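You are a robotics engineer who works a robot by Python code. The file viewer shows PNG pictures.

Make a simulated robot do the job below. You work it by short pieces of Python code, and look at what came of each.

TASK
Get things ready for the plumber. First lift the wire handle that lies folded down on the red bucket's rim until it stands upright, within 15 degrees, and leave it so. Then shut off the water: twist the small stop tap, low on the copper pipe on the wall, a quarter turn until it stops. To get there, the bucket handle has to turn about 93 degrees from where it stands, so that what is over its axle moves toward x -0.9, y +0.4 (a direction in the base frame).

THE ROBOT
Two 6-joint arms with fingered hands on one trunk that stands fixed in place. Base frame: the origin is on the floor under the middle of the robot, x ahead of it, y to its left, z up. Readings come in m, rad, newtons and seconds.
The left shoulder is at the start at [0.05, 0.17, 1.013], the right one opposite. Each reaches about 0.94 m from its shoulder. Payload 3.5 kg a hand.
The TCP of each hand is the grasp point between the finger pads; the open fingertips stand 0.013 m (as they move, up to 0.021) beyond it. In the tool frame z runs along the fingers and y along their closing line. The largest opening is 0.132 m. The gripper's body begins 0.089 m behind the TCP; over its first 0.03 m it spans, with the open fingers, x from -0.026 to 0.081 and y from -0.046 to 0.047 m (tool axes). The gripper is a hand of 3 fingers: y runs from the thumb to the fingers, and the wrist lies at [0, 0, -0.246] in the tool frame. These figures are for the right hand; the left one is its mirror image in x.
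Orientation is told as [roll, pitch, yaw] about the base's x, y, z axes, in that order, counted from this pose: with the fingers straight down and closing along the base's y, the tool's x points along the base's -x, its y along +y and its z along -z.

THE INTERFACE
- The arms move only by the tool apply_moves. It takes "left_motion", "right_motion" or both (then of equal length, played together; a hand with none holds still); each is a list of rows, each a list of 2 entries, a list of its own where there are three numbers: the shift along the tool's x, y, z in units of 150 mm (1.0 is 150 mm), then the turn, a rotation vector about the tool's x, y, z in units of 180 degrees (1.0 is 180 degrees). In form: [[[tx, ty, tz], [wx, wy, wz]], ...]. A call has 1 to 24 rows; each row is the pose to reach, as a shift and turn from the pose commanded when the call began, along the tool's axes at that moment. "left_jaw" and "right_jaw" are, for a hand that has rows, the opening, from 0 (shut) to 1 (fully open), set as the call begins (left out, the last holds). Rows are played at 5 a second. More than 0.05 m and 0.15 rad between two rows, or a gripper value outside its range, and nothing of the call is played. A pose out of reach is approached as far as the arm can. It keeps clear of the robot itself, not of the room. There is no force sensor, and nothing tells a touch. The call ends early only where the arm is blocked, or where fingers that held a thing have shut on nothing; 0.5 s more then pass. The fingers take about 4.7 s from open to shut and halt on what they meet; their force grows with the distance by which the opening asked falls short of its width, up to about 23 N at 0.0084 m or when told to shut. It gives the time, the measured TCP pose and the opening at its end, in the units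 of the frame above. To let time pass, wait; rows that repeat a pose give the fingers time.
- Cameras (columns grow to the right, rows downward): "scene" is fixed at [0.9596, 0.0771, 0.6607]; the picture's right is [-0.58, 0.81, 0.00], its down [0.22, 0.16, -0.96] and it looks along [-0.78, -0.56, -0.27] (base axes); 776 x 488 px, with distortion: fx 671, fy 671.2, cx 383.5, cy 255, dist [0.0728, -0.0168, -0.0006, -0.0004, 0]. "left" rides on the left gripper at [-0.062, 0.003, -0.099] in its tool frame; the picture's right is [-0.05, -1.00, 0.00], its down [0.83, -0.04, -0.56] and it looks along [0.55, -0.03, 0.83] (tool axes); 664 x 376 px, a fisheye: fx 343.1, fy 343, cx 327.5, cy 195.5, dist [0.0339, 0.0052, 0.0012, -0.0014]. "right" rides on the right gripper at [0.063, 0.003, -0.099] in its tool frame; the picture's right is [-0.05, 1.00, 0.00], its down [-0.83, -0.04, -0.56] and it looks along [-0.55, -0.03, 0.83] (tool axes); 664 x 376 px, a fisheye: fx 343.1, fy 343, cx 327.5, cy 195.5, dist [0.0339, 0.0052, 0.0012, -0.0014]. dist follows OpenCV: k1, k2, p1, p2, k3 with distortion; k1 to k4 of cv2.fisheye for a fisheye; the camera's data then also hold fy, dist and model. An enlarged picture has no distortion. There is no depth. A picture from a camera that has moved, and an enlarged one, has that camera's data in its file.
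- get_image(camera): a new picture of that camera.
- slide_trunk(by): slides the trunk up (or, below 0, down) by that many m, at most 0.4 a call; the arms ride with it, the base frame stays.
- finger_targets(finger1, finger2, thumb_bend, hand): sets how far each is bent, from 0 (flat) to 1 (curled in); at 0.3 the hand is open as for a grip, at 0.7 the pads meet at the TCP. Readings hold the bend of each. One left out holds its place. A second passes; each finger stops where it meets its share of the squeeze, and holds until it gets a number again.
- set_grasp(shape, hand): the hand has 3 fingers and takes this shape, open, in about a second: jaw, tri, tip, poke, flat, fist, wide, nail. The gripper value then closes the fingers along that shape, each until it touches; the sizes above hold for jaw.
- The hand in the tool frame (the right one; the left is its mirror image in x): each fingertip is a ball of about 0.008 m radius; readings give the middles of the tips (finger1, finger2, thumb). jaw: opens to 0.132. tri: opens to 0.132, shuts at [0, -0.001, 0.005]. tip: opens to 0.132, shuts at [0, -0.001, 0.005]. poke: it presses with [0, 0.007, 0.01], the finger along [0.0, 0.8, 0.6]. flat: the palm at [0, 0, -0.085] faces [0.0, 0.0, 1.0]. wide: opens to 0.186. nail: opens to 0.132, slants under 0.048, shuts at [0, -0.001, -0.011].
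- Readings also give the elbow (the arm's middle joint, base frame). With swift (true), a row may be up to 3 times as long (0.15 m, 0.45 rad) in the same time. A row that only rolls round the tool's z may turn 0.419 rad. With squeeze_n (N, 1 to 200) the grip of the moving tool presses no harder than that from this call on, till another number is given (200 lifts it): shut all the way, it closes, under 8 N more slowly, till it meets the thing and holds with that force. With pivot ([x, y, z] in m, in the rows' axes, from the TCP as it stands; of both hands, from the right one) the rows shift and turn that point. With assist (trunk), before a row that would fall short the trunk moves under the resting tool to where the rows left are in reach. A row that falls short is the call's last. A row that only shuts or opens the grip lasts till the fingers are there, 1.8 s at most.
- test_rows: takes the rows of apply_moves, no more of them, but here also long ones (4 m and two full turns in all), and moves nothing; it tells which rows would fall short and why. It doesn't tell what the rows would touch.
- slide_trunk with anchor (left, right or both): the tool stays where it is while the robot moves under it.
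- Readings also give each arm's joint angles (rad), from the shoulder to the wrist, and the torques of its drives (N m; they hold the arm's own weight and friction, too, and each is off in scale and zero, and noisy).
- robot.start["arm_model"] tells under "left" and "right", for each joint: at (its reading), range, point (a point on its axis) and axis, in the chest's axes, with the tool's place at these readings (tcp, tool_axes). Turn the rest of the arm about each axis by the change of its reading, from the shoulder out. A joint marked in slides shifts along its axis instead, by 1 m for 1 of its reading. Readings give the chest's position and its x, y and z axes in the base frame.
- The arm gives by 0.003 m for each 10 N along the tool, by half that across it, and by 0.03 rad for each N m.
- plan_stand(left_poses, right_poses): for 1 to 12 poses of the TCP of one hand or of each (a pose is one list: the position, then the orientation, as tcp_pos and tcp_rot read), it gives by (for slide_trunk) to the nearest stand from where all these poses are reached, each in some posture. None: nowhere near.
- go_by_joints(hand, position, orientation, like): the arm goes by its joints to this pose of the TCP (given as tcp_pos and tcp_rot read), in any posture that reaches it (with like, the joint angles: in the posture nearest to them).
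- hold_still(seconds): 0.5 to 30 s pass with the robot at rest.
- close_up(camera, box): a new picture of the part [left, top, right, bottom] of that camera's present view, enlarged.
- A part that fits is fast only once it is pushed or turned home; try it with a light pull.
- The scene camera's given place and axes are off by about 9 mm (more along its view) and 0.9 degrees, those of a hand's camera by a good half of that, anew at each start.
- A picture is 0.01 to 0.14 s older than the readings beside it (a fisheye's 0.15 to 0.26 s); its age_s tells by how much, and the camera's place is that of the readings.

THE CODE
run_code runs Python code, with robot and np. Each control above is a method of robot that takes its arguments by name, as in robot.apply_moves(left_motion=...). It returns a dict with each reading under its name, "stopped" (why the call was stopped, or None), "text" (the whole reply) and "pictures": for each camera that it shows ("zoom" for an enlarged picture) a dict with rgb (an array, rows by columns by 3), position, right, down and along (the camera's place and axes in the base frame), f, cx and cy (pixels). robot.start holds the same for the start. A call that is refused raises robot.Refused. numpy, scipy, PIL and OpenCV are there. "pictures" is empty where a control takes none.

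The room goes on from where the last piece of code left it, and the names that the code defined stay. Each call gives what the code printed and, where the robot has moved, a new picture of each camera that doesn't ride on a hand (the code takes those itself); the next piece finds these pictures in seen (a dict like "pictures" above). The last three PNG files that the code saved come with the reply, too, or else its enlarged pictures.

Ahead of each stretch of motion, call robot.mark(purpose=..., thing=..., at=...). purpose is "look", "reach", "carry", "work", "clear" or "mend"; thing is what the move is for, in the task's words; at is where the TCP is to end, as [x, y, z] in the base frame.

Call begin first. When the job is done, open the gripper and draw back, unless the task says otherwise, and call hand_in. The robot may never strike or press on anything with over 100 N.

Request:
begin()

```text
The code runs in /workdir/runs/start0.
time_s: 0.0
left_tcp_pos: [0.515, -0.1027, 0.5861]
left_tcp_rot: [0.001, 0.0, 0.0]
left_grip_width: 0.1322
left_shape: jaw
left_bend: [0.3, 0.3, 0.3]
left_fingertips: [[-0.0124, 0.0744, 0.0051], [0.0122, 0.0748, 0.0048], [0.0006, -0.0748, 0.0038]]
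left_joint angles: [-0.529, 1.248, 0.0, 0.148, 0.0, -1.248, 2.098]
left_joint torques: [-0.09, 9.91, -0.09, -11.03, 0.03, 0.05, 0.04]
left_elbow: [0.4347, -0.0531, 0.8663]
right_tcp_pos: [0.183, -0.5672, 0.5631]
right_tcp_rot: [0.001, 0.0, 0.0]
right_grip_width: 0.132
right_shape: jaw
right_bend: [0.3, 0.3, 0.3]
right_fingertips: [[0.0127, 0.0736, 0.0047], [-0.0122, 0.0749, 0.005], [0.0004, -0.0744, 0.0042]]
right_joint angles: [1.25, 1.122, 0.0, 0.044, 0.0, -1.122, -2.82]
right_joint torques: [1.31, 9.7, -0.64, -10.36, -0.16, 0.01, 0.02]
right_elbow: [0.1518, -0.481, 0.8541]
trunk travel left (down, up): [-0.498, 0.212]
chest position: [-0.0006, -0.0003, 1.012]
chest axes: [[1.0, 0.0004, 0.0003], [-0.0004, 1.0, 0.0008], [-0.0003, -0.0008, 1.0]]
at 0 s; pictures: scene
```

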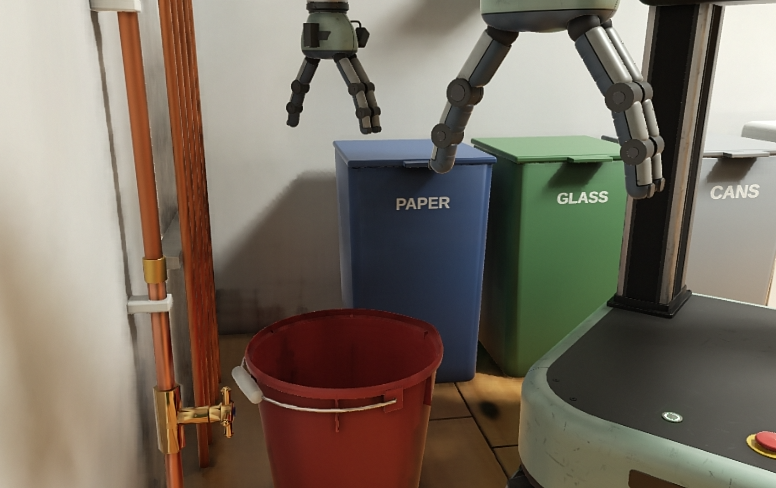

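```python
from PIL import Image
import json
print(robot.start.keys())
print(json.dumps(robot.start['arm_model'],default=str))
def save(p,name,s=1):
    im=Image.fromarray(np.asarray(p['rgb']).astype('uint8'))
    if s!=1: im=im.resize((int(im.width*s),int(im.height*s)),Image.LANCZOS)
    im.save(name)
def info(p): return {k:v for k,v in p.items() if k!='rgb'}
S0=robot.start['pictures']['scene']
print(info(S0))
L0=robot.get_image(camera='left')['pictures']['left']
R0=robot.get_image(camera='right')['pictures']['right']
print(info(L0),info(R0))
save(L0,'L0.png',2);save(R0,'R0.png',2)
Z0=robot.close_up(camera='scene',box=[215,290,455,450])['pictures']['zoom']
print(info(Z0),Z0['rgb'].shape)
save(Z0,'Z0.png')
```

```text
dict_keys(['stopped', 'text', 'time_s', 'left_tcp_pos', 'left_tcp_rot', 'left_grip_width', 'left_shape', 'left_bend', 'left_fingertips', 'left_joint angles', 'left_joint torques', 'left_elbow', 'right_tcp_pos', 'right_tcp_rot', 'right_grip_width', 'right_shape', 'right_bend', 'right_fingertips', 'right_joint angles', 'right_joint torques', 'right_elbow', 'trunk travel left (down, up)', 'chest position', 'chest axes', 'pictures', 'arm_model'])
{"left": {"at": [-0.52883, 1.24756, 0.00017, 0.148, 0.00052, -1.24739, 2.09858], "range": [[-1.8675, 1.8675], [0.66323, 2.40855], [0.0, 0.0], [0.0, 0.27925], [-2.86234, 2.86234], [-2.00713, 2.00713], [-3.00197, 3.00197]], "point": [[0.0502, 0.1707, -0.1294], [0.0503, 0.1708, 0.0006], [0.2959, 0.0272, -0.0947], [0.4333, -0.0532, -0.148], [0.4333, -0.0532, -0.148], [0.5152, -0.1011, -0.1798], [0.5151, -0.1011, -0.2448]], "axis": [[0.0003, 0.0008, 1.0], [-0.5045, -0.8634, 0.0008], [0.0, 0.0, 0.0], [0.8186, -0.4787, -0.3175], [-0.8186, 0.4787, 0.3175], [-0.5044, -0.8635, 0.0013], [0.0004, 0.0013, 1.0]], "slides": [false, false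, false, true, false, false, false], "tcp": [0.5151, -0.1014, -0.4261], "tool_axes": [[-1.0, 0.0008, 0.0004], [0.0008, 1.0, -0.0013], [-0.0004, -0.0013, -1.0]]}, "right": {"at": [1.24913, 1.12277, 0.0, 0.04416, -0.00017, -1.12277, -2.81975], "range": [[-1.8675, 1.8675], [0.66323, 2.40855], [0.0, 0.0], [0.0, 0.27925], [-2.86234, 2.86234], [-2.00713, 2.00713], [-3.00197, 3.00197]], "point": [[0.0502, -0.1693, -0.1292], [0.0503, -0.1692, 0.0008], [0.1357, -0.4258, -0.129], [0.154, -0.4807, -0.1567], [0.154, -0.4807, -0.1567], [0.1825, -0.5662, -0.2], [0.1824, -0.5663, -0.265]], "axis": [[-0.0003, -0.0008, -1.0], [-0.9487, -0.3161, 0.0005], [0.0, 0.0, 0.0], [0.2848, -0.8554, -0.4327], [0.2848, -0.8554, -0.4327], [-0.9487, -0.3162, 0.0007], [-0.0004, -0.0008, -1.0]], "slides": [false, false, false, true, false, false, false], "tcp": [0.1824, -0.5664, -0.4463], "tool_axes": [[-1.0, 0.0002, 0.0004], [0.0002, 1.0, -0.0008], [-0.0004, -0.0008, -1.0]]}}
{'position': array([0.9596, 0.0771, 0.6607]), 'right': array([-0.5828,  0.8126,  0.    ]), 'down': array([ 0.2182,  0.1565, -0.9633]), 'along': array([-0.7828, -0.5614, -0.2685]), 'f': 671.0, 'cx': 383.5, 'cy': 255.0, 'fy': 671.2, 'dist': array([ 0.0728, -0.0168, -0.0006, -0.0004,  0.    ]), 'model': 'radial', 'age_s': 0.038}
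{'position': array([ 0.5786, -0.1002,  0.6839]), 'right': array([ 5.200e-02, -9.987e-01,  8.000e-04]), 'down': array([-0.8313, -0.0429,  0.554 ]), 'along': array([-0.5533, -0.0294, -0.8324]), 'f': 343.1, 'cx': 327.5, 'cy': 195.5, 'fy': 343.0, 'dist': array([ 0.0339,  0.0052,  0.0012, -0.0014]), 'model': 'fisheye', 'age_s': 0.167} {'position': array([ 0.12  , -0.5638,  0.6621]), 'right': array([5.080e-02, 9.987e-01, 9.000e-04]), 'down': array([ 0.8302, -0.0428,  0.5558]), 'along': array([ 0.5552, -0.0275, -0.8313]), 'f': 343.1, 'cx': 327.5, 'cy': 195.5, 'fy': 343.0, 'dist': array([ 0.0339,  0.0052,  0.0012, -0.0014]), 'model': 'fisheye', 'age_s': 0.202}
{'position': array([0.9596, 0.0771, 0.6607]), 'right': array([-0.5828,  0.8126,  0.    ]), 'down': array([ 0.2182,  0.1565, -0.9633]), 'along': array([-0.7828, -0.5614, -0.2685]), 'f': 2057.0, 'cx': 535.4, 'cy': -106.9, 'age_s': 0.038} (487, 776, 3)
at 0 s; pictures: L0.png, R0.png, Z0.png
```

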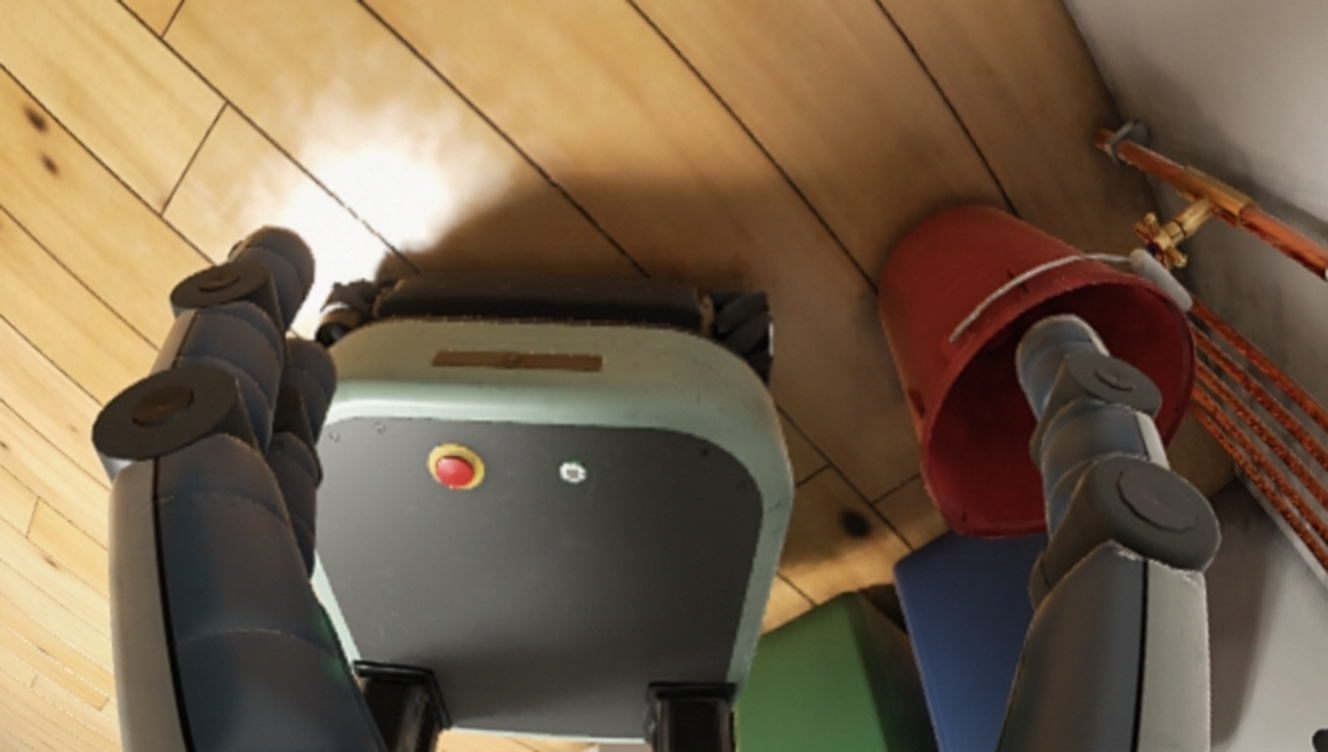

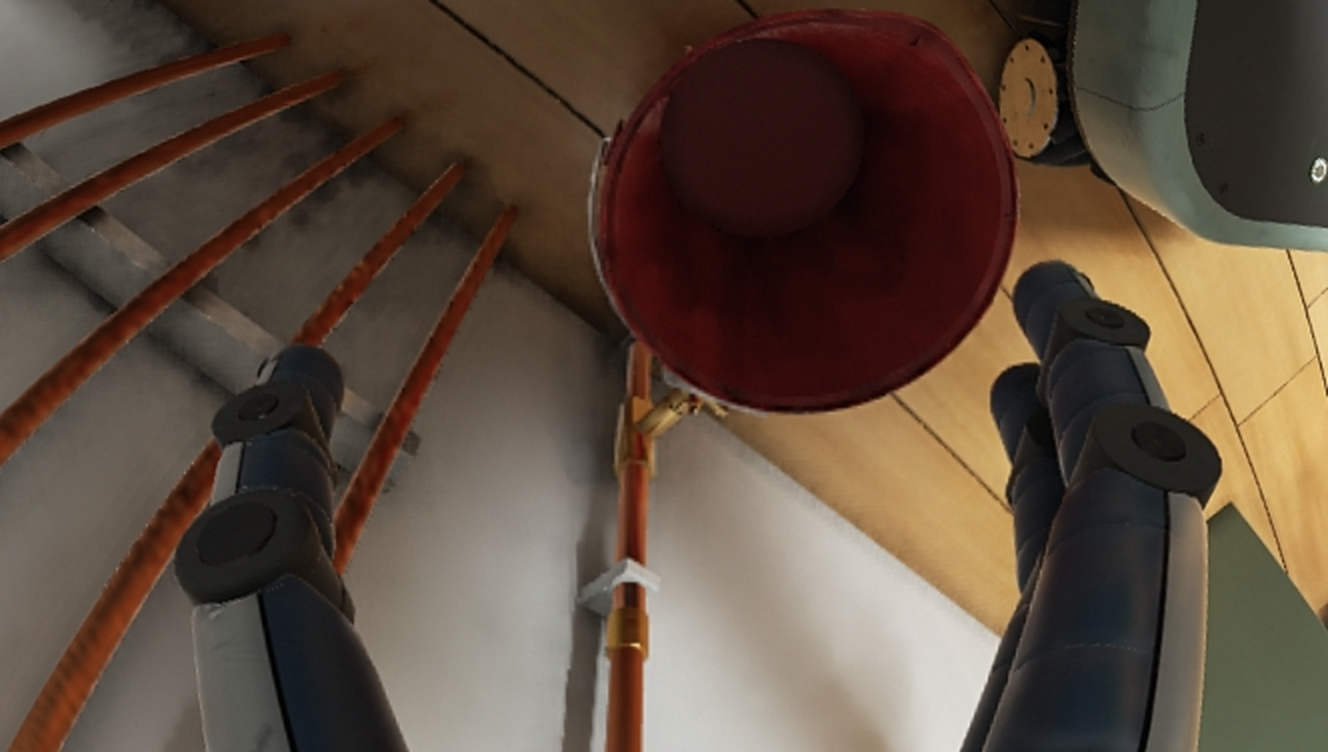

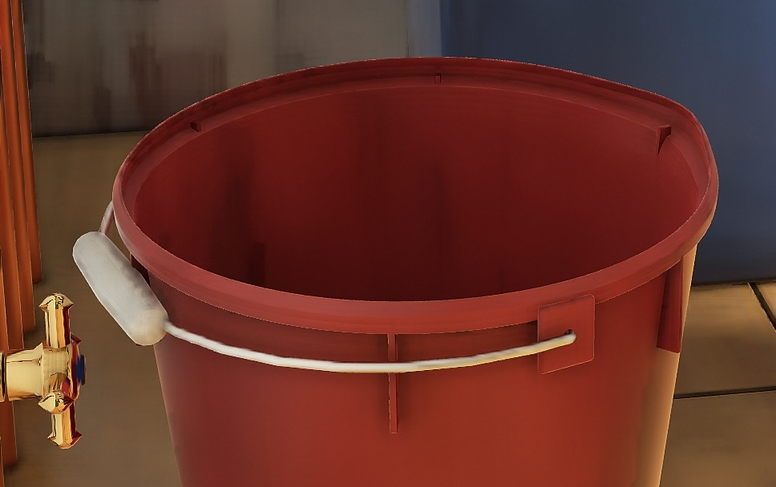

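```python
Z1=robot.close_up(camera='scene',box=[135,360,275,470])['pictures']['zoom']
save(Z1,'Z1.png',1.5);print(info(Z1),Z1['rgb'].shape)
Z2=robot.close_up(camera='left',box=[460,70,640,190])['pictures']['zoom']
save(Z2,'Z2.png',2);print(info(Z2),Z2['rgb'].shape)
Z3=robot.close_up(camera='right',box=[260,0,520,240])['pictures']['zoom']
save(Z3,'Z3.png',2);print(info(Z3),Z3['rgb'].shape)
```

```text
{'position': array([0.9596, 0.0771, 0.6607]), 'right': array([-0.5828,  0.8126,  0.    ]), 'down': array([ 0.2182,  0.1565, -0.9633]), 'along': array([-0.7828, -0.5614, -0.2685]), 'f': 2992.7, 'cx': 1175.7, 'cy': -463.3, 'age_s': 0.038} (487, 776, 3)
{'position': array([ 0.5786, -0.1002,  0.6839]), 'right': array([ 5.200e-02, -9.987e-01,  8.000e-04]), 'down': array([-0.8313, -0.0429,  0.554 ]), 'along': array([-0.5533, -0.0294, -0.8324]), 'f': 746.4, 'cx': -302.0, 'cy': 532.1, 'age_s': 0.167} (664, 664, 3)
{'position': array([ 0.12  , -0.5638,  0.6621]), 'right': array([5.080e-02, 9.987e-01, 9.000e-04]), 'down': array([ 0.8302, -0.0428,  0.5558]), 'along': array([ 0.5552, -0.0275, -0.8313]), 'f': 723.6, 'cx': 159.9, 'cy': 535.7, 'age_s': 0.202} (664, 664, 3)
at 0 s; pictures: Z1.png, Z2.png, Z3.png
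```

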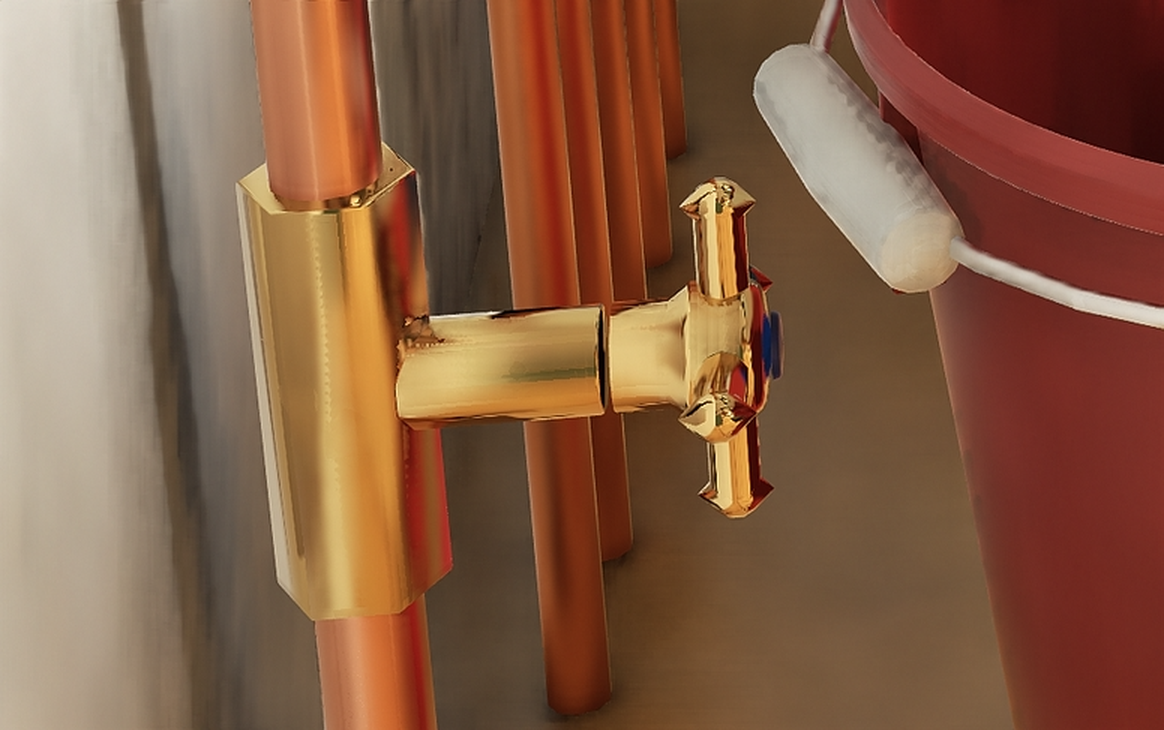

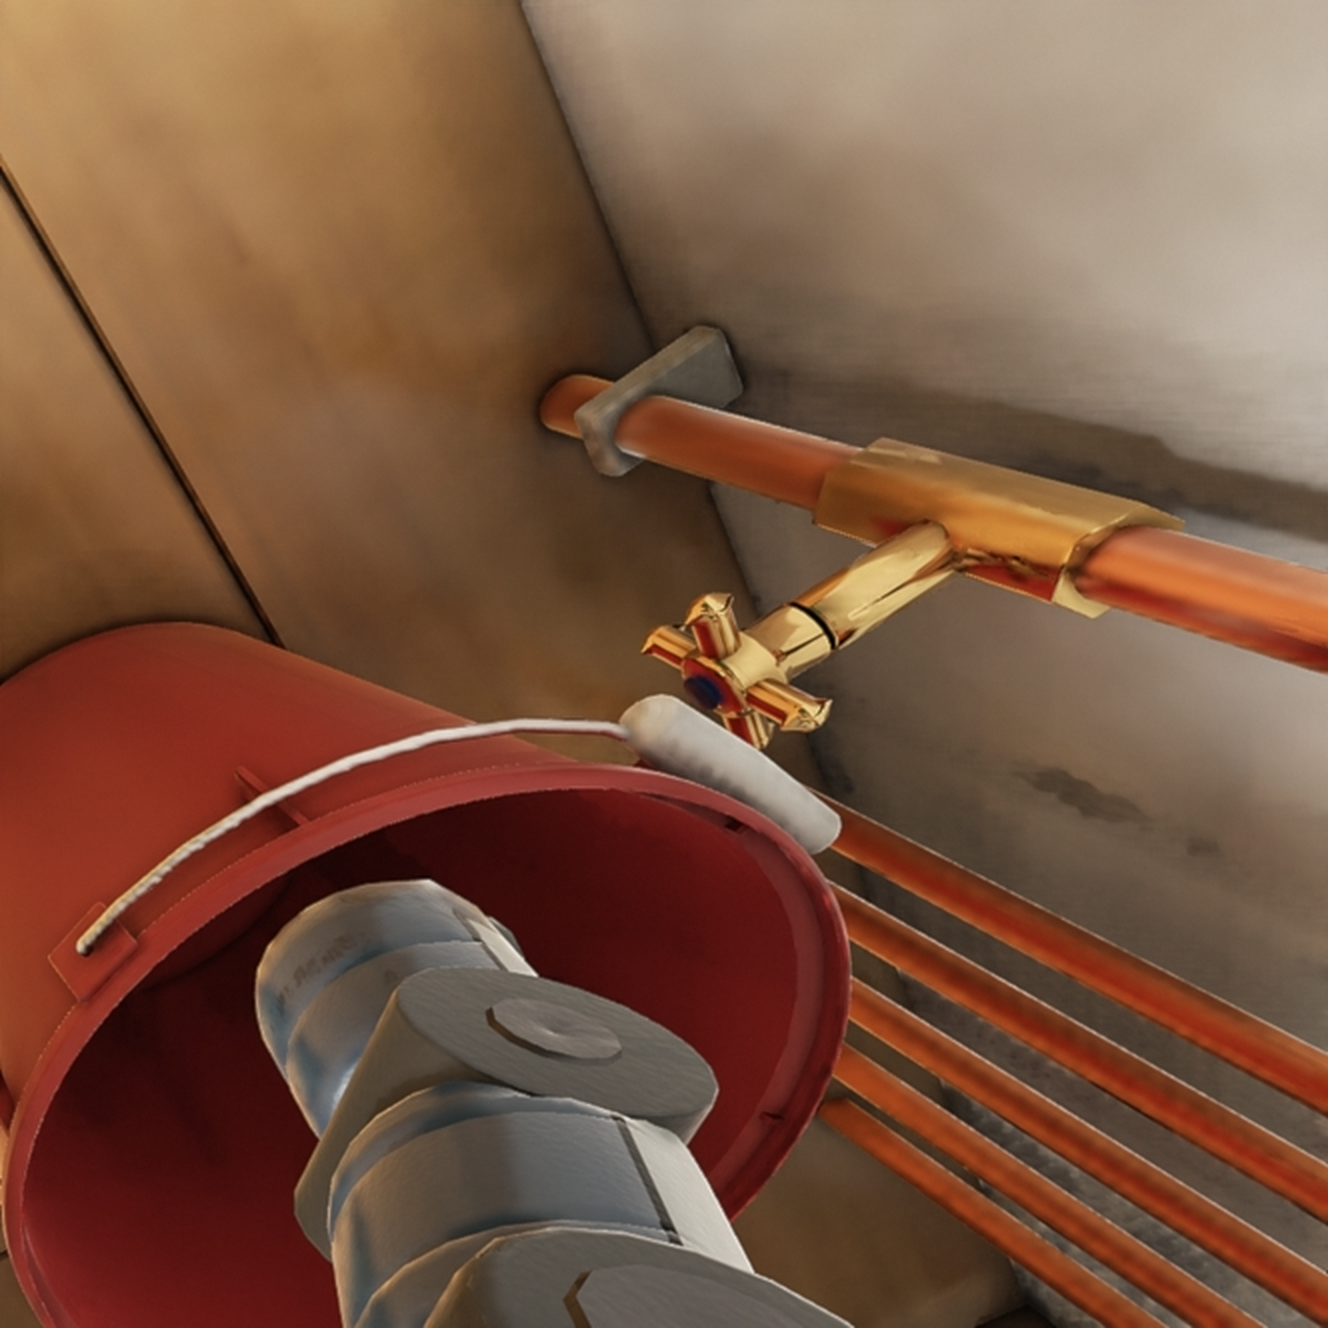

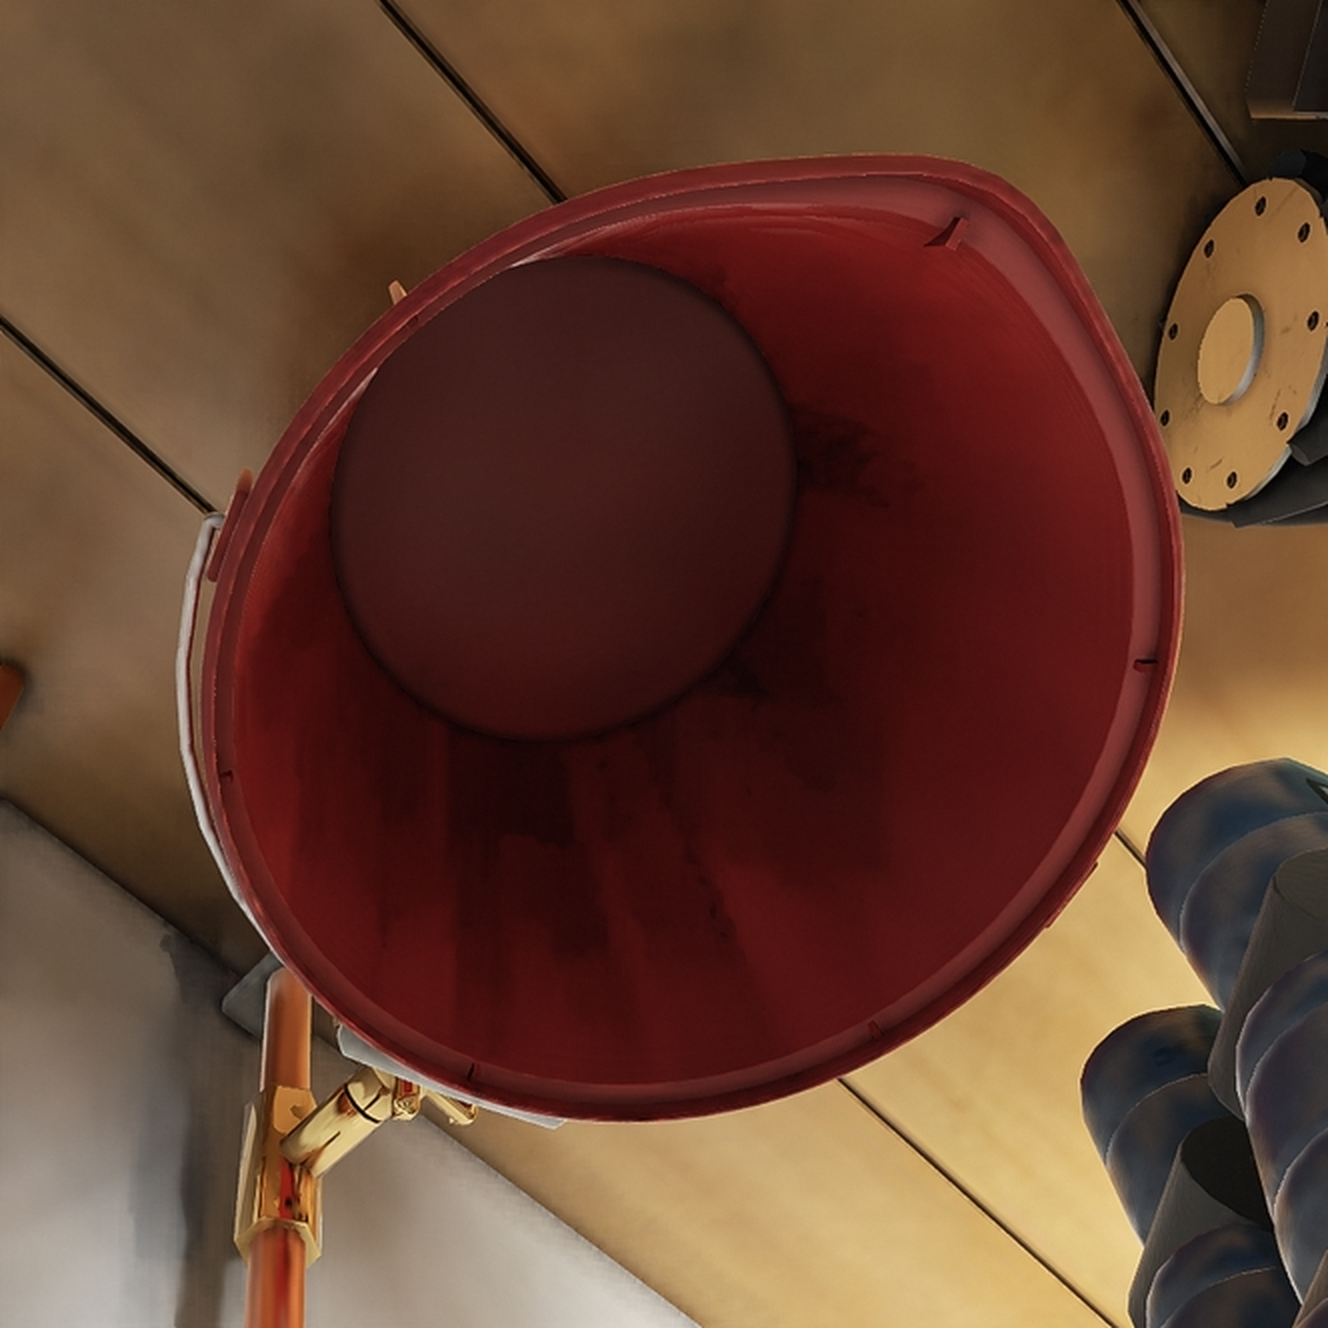

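```python
import cv2
from scipy.spatial.transform import Rotation as Rot
from scipy.optimize import least_squares
np.set_printoptions(precision=4,suppress=True,linewidth=160)
def ray(p,u,v):
    K=np.array([[p['f'],0,p['cx']],[0,p.get('fy',p['f']),p['cy']],[0,0,1.]])
    if 'dist' in p and p['dist'] is not None:
        if p.get('model')=='fisheye':
            x,y=cv2.fisheye.undistortPoints(np.array([[[u,v]]],float),K,np.array(p['dist'],float))[0,0]
        else:
            x,y=cv2.undistortPoints(np.array([[[u,v]]],float),K,np.array(p['dist'],float))[0,0]
    else:
        x=(u-p['cx'])/p['f'];y=(v-p['cy'])/p['f']
    d=x*np.array(p['right'])+y*np.array(p['down'])+np.array(p['along'])
    return np.array(p['position']),d/np.linalg.norm(d)
def proj(p,X):
    X=np.atleast_2d(X).astype(float)-p['position']
    c=np.stack([X@p['right'],X@p['down'],X@p['along']],1)
    K=np.array([[p['f'],0,p['cx']],[0,p.get('fy',p['f']),p['cy']],[0,0,1.]])
    if 'dist' in p:
        if p.get('model')=='fisheye':
            return cv2.fisheye.projectPoints(c[None],np.zeros(3),np.zeros(3),K,np.array(p['dist'],float))[0][0]
        return cv2.projectPoints(c,np.zeros(3),np.zeros(3),K,np.array(p['dist'],float))[0][:,0]
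    return np.stack([c[:,0]/c[:,2]*p['f']+p['cx'],c[:,1]/c[:,2]*p['f']+p['cy']],1)
def tri(*rs):
    A=np.zeros((3,3));b=np.zeros(3)
    for o,d in rs:
        M=np.eye(3)-np.outer(d,d);A+=M;b+=M@o
    X=np.linalg.solve(A,b)
    return X,[round(float(np.linalg.norm(np.cross(X-o,d))),4) for o,d in rs]
def atz(r,z):
    o,d=r;return o+d*(z-o[2])/d[2]
r0=lambda u,v:ray(Z0,u,v);r1=lambda u,v:ray(Z1,u/1.5,v/1.5);r2=lambda u,v:ray(Z2,u/2,v/2);r3=lambda u,v:ray(Z3,u/2,v/2)
print('cap',tri(r1(778,345),r2(703,688)))
print('top',tri(r1(718,195),r2(812,712)))
print('near',tri(r1(718,415),r2(712,605),r3(463,1113)))
print('bot',tri(r1(737,497),r2(657,642)))
print('ring',tri(r1(607,360),r2(815,625),r3(358,1105)))
print('bodytop',tri(r1(325,175),r2(1120,555),r3(278,1240)))
print('bodybot',tri(r1(365,575),r2(850,490),r3(283,1110)))
print('gripnear',tri(r1(922,250),r2(645,725),r3(560,1112)))
print('gripfar',tri(r1(788,78),r2(822,830),r3(345,1035)))
print('hinge',tri(r0(572,338),r2(83,950)))
for nm,r in [('wall1',r2(523,5)),('wall2',r2(650,345)),('wall3',r2(745,590)),('wallR1',r3(5,800)),('wallR2',r3(690,1320)),('pipe',r2(572,405))]:
    print(nm,atz(r,0))
```

```text
cap (array([ 0.4436, -0.5163,  0.2395]), [0.0061, 0.0061])
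top (array([ 0.4473, -0.5256,  0.269 ]), [0.0067, 0.0067])
near (array([ 0.4512, -0.5279,  0.2152]), [0.0123, 0.0105, 0.0094])
bot (array([ 0.4479, -0.5248,  0.206 ]), [0.0069, 0.0069])
ring (array([ 0.4462, -0.5671,  0.2124]), [0.0117, 0.0103, 0.0083])
bodytop (array([ 0.4806, -0.601 ,  0.2542]), [0.0143, 0.0105, 0.0118])
bodybot (array([ 0.4798, -0.5995,  0.1676]), [0.0147, 0.0115, 0.0093])
gripnear (array([ 0.4253, -0.4964,  0.25  ]), [0.0112, 0.009, 0.0075])
gripfar (array([ 0.3913, -0.5713,  0.2499]), [0.0126, 0.0109, 0.0092])
hinge (array([ 0.3649, -0.3278,  0.2807]), [0.0036, 0.0036])
wall1 [ 0.6209 -0.5206  0.    ]
wall2 [ 0.5107 -0.6279  0.    ]
wall3 [ 0.4142 -0.7234  0.    ]
wallR1 [ 0.3949 -0.7313  0.    ]
wallR2 [ 0.7598 -0.3652  0.    ]
pipe [ 0.4863 -0.6067  0.    ]
at 0 s; pictures: none, as the robot has not moved
```

```python
Z4=robot.close_up(camera='scene',box=[270,40,410,140])['pictures']['zoom']
Z5=robot.close_up(camera='scene',box=[410,60,680,220])['pictures']['zoom']
Z6=robot.close_up(camera='scene',box=[440,290,776,488])['pictures']['zoom']
R_DOWN=np.diag([-1.,1,-1])
def Rof(rpy): return Rot.from_euler('xyz',rpy).as_matrix()@R_DOWN
def rpyof(R): return Rot.from_matrix(R@R_DOWN.T).as_euler('xyz')
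def tips(st,h): return np.array(st[h+'_tcp_pos'])+np.array(st[h+'_fingertips'])@Rof(st[h+'_tcp_rot']).T
from PIL import ImageDraw
def draw(p,name,s=1.5,pts=None,lines=None,r=3):
    im=Image.fromarray(np.asarray(p['rgb']).astype('uint8'));im=im.resize((int(im.width*s),int(im.height*s)),Image.LANCZOS)
    d=ImageDraw.Draw(im)
    if pts is not None:
        for u,v in (proj(p,pts)+.5)*s-.5: d.ellipse([u-r,v-r,u+r,v+r],outline=(0,255,0))
    for l in (lines or []):
        d.line([tuple(x) for x in (proj(p,l)+.5)*s-.5],fill=(0,255,255))
    im.save(name)
st0=robot.start
draw(Z4,'Z4.png',pts=tips(st0,'right'));draw(Z5,'Z5.png',pts=tips(st0,'left'));draw(Z6,'Z6.png')
print(proj(Z4,tips(st0,'right'))*1.5,proj(Z5,tips(st0,'left'))*1.5,Z4['f'],Z5['f'])
```

```text
[[882.4124 739.458 ]
 [811.3752 752.7036]
 [275.0526 699.1936]] [[1048.6772  625.1645]
 [1096.4957  598.0286]
 [ 185.7644  512.6052]] 3308.9 1954.8
at 0 s; pictures: Z4.png, Z5.png, Z6.png
```

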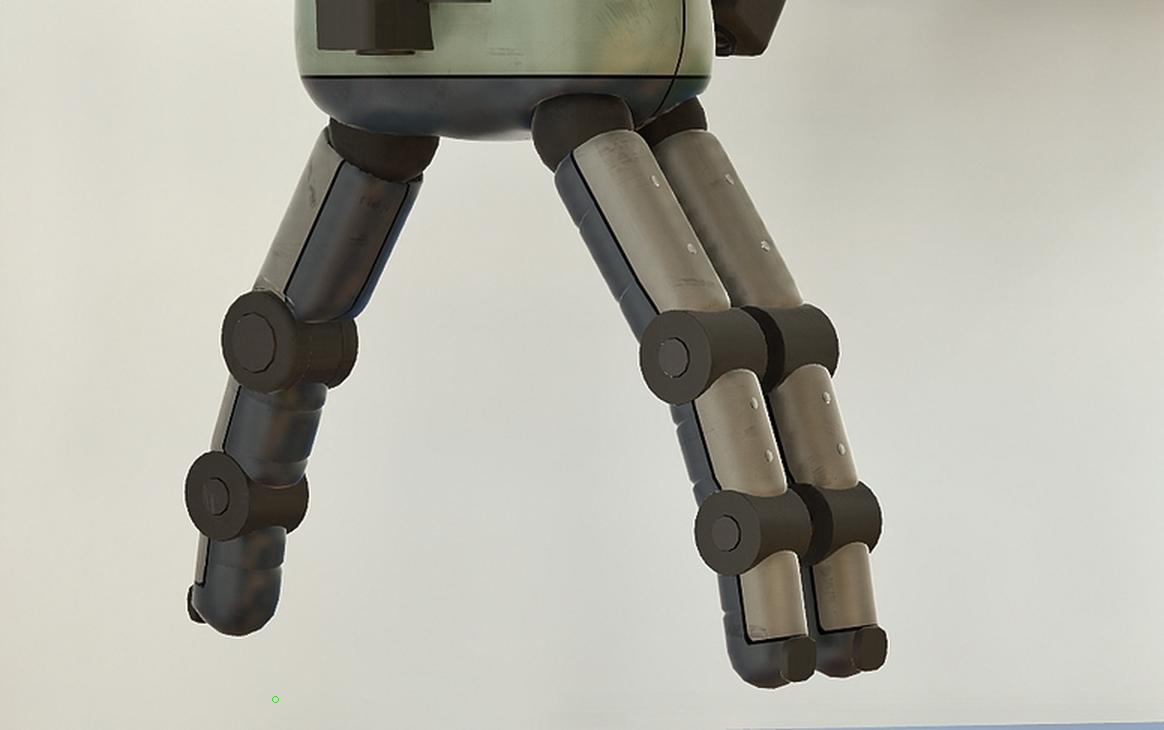

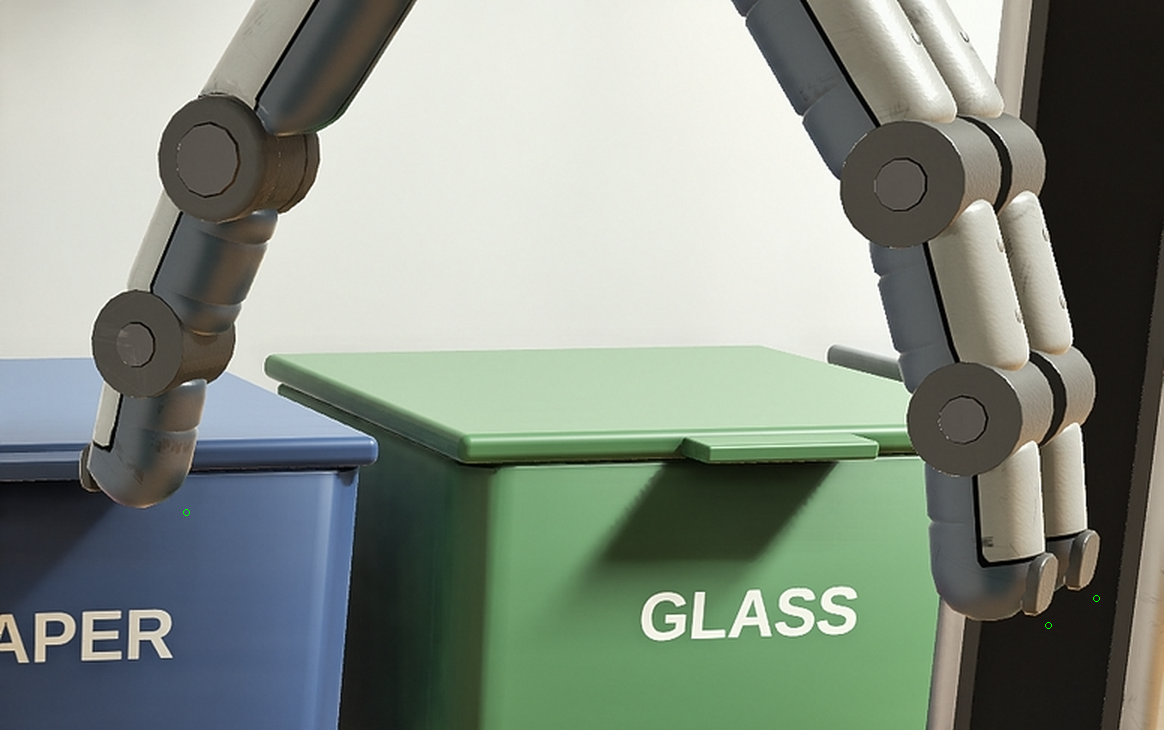

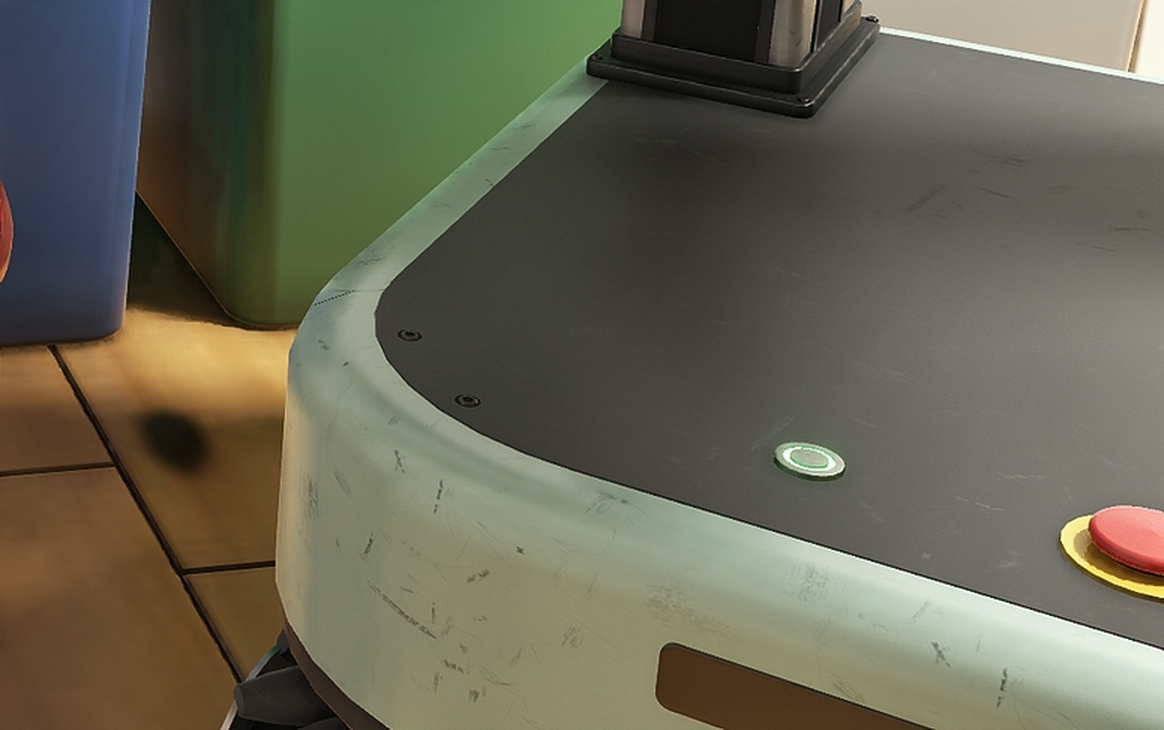

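```python
Z7=robot.close_up(camera='left',box=[270,180,470,320])['pictures']['zoom']
Z8=robot.close_up(camera='right',box=[560,30,664,130])['pictures']['zoom']
Z9=robot.close_up(camera='right',box=[270,160,390,340])['pictures']['zoom']
draw(Z7,'Z7.png',2);draw(Z8,'Z8.png',1.5);draw(Z9,'Z9.png',2)
```

```text
at 0 s; pictures: Z7.png, Z8.png, Z9.png
```

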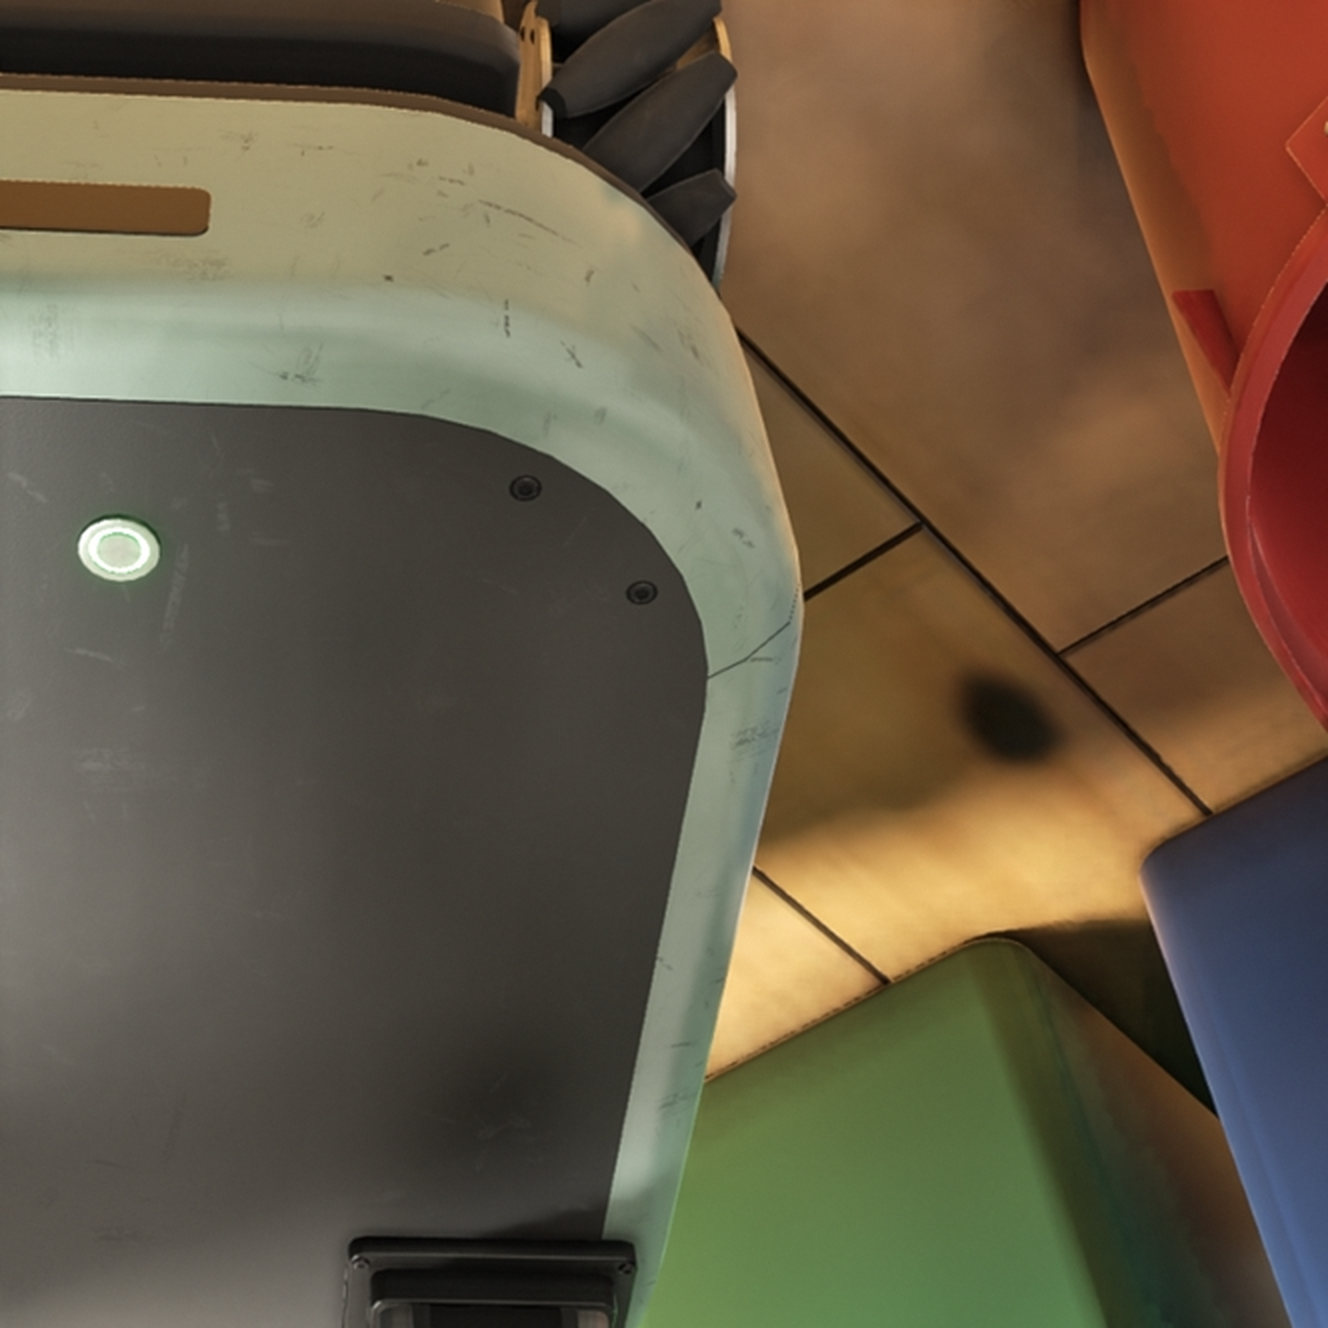

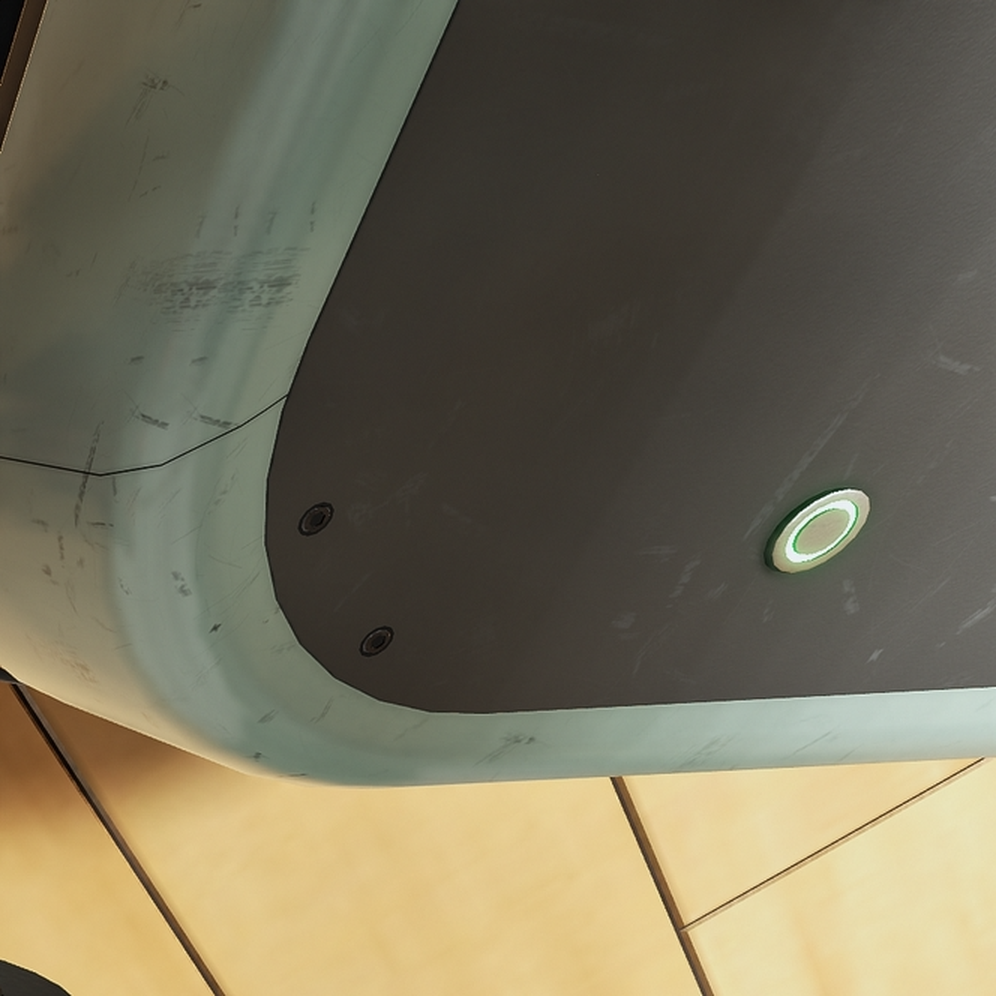

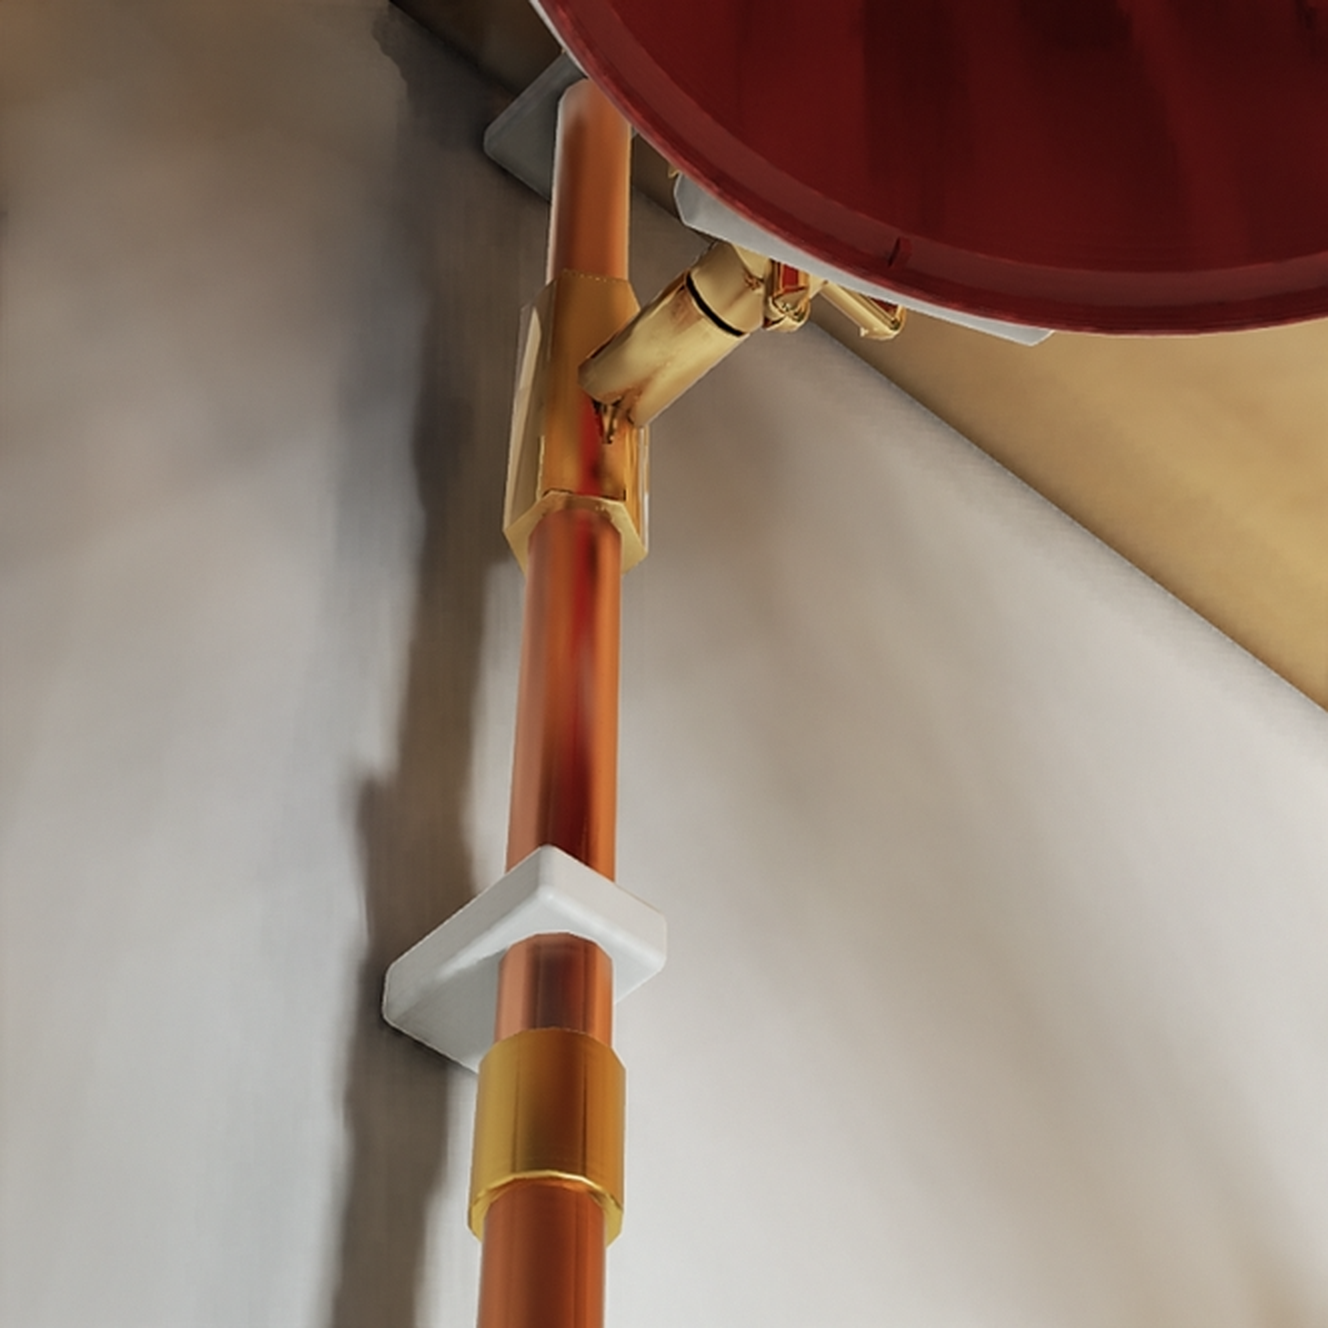

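```python
Z10=robot.close_up(camera='scene',box=[100,240,220,330])['pictures']['zoom']
Z11=robot.close_up(camera='scene',box=[0,0,330,488])['pictures']['zoom']
draw(Z10,'Z10.png',1.5);draw(R0,'R0.png',2,pts=tips(st0,'right'));draw(L0,'L0.png',2,pts=tips(st0,'left'))
```

```text
at 0 s; pictures: Z10.png, R0.png, L0.png
```

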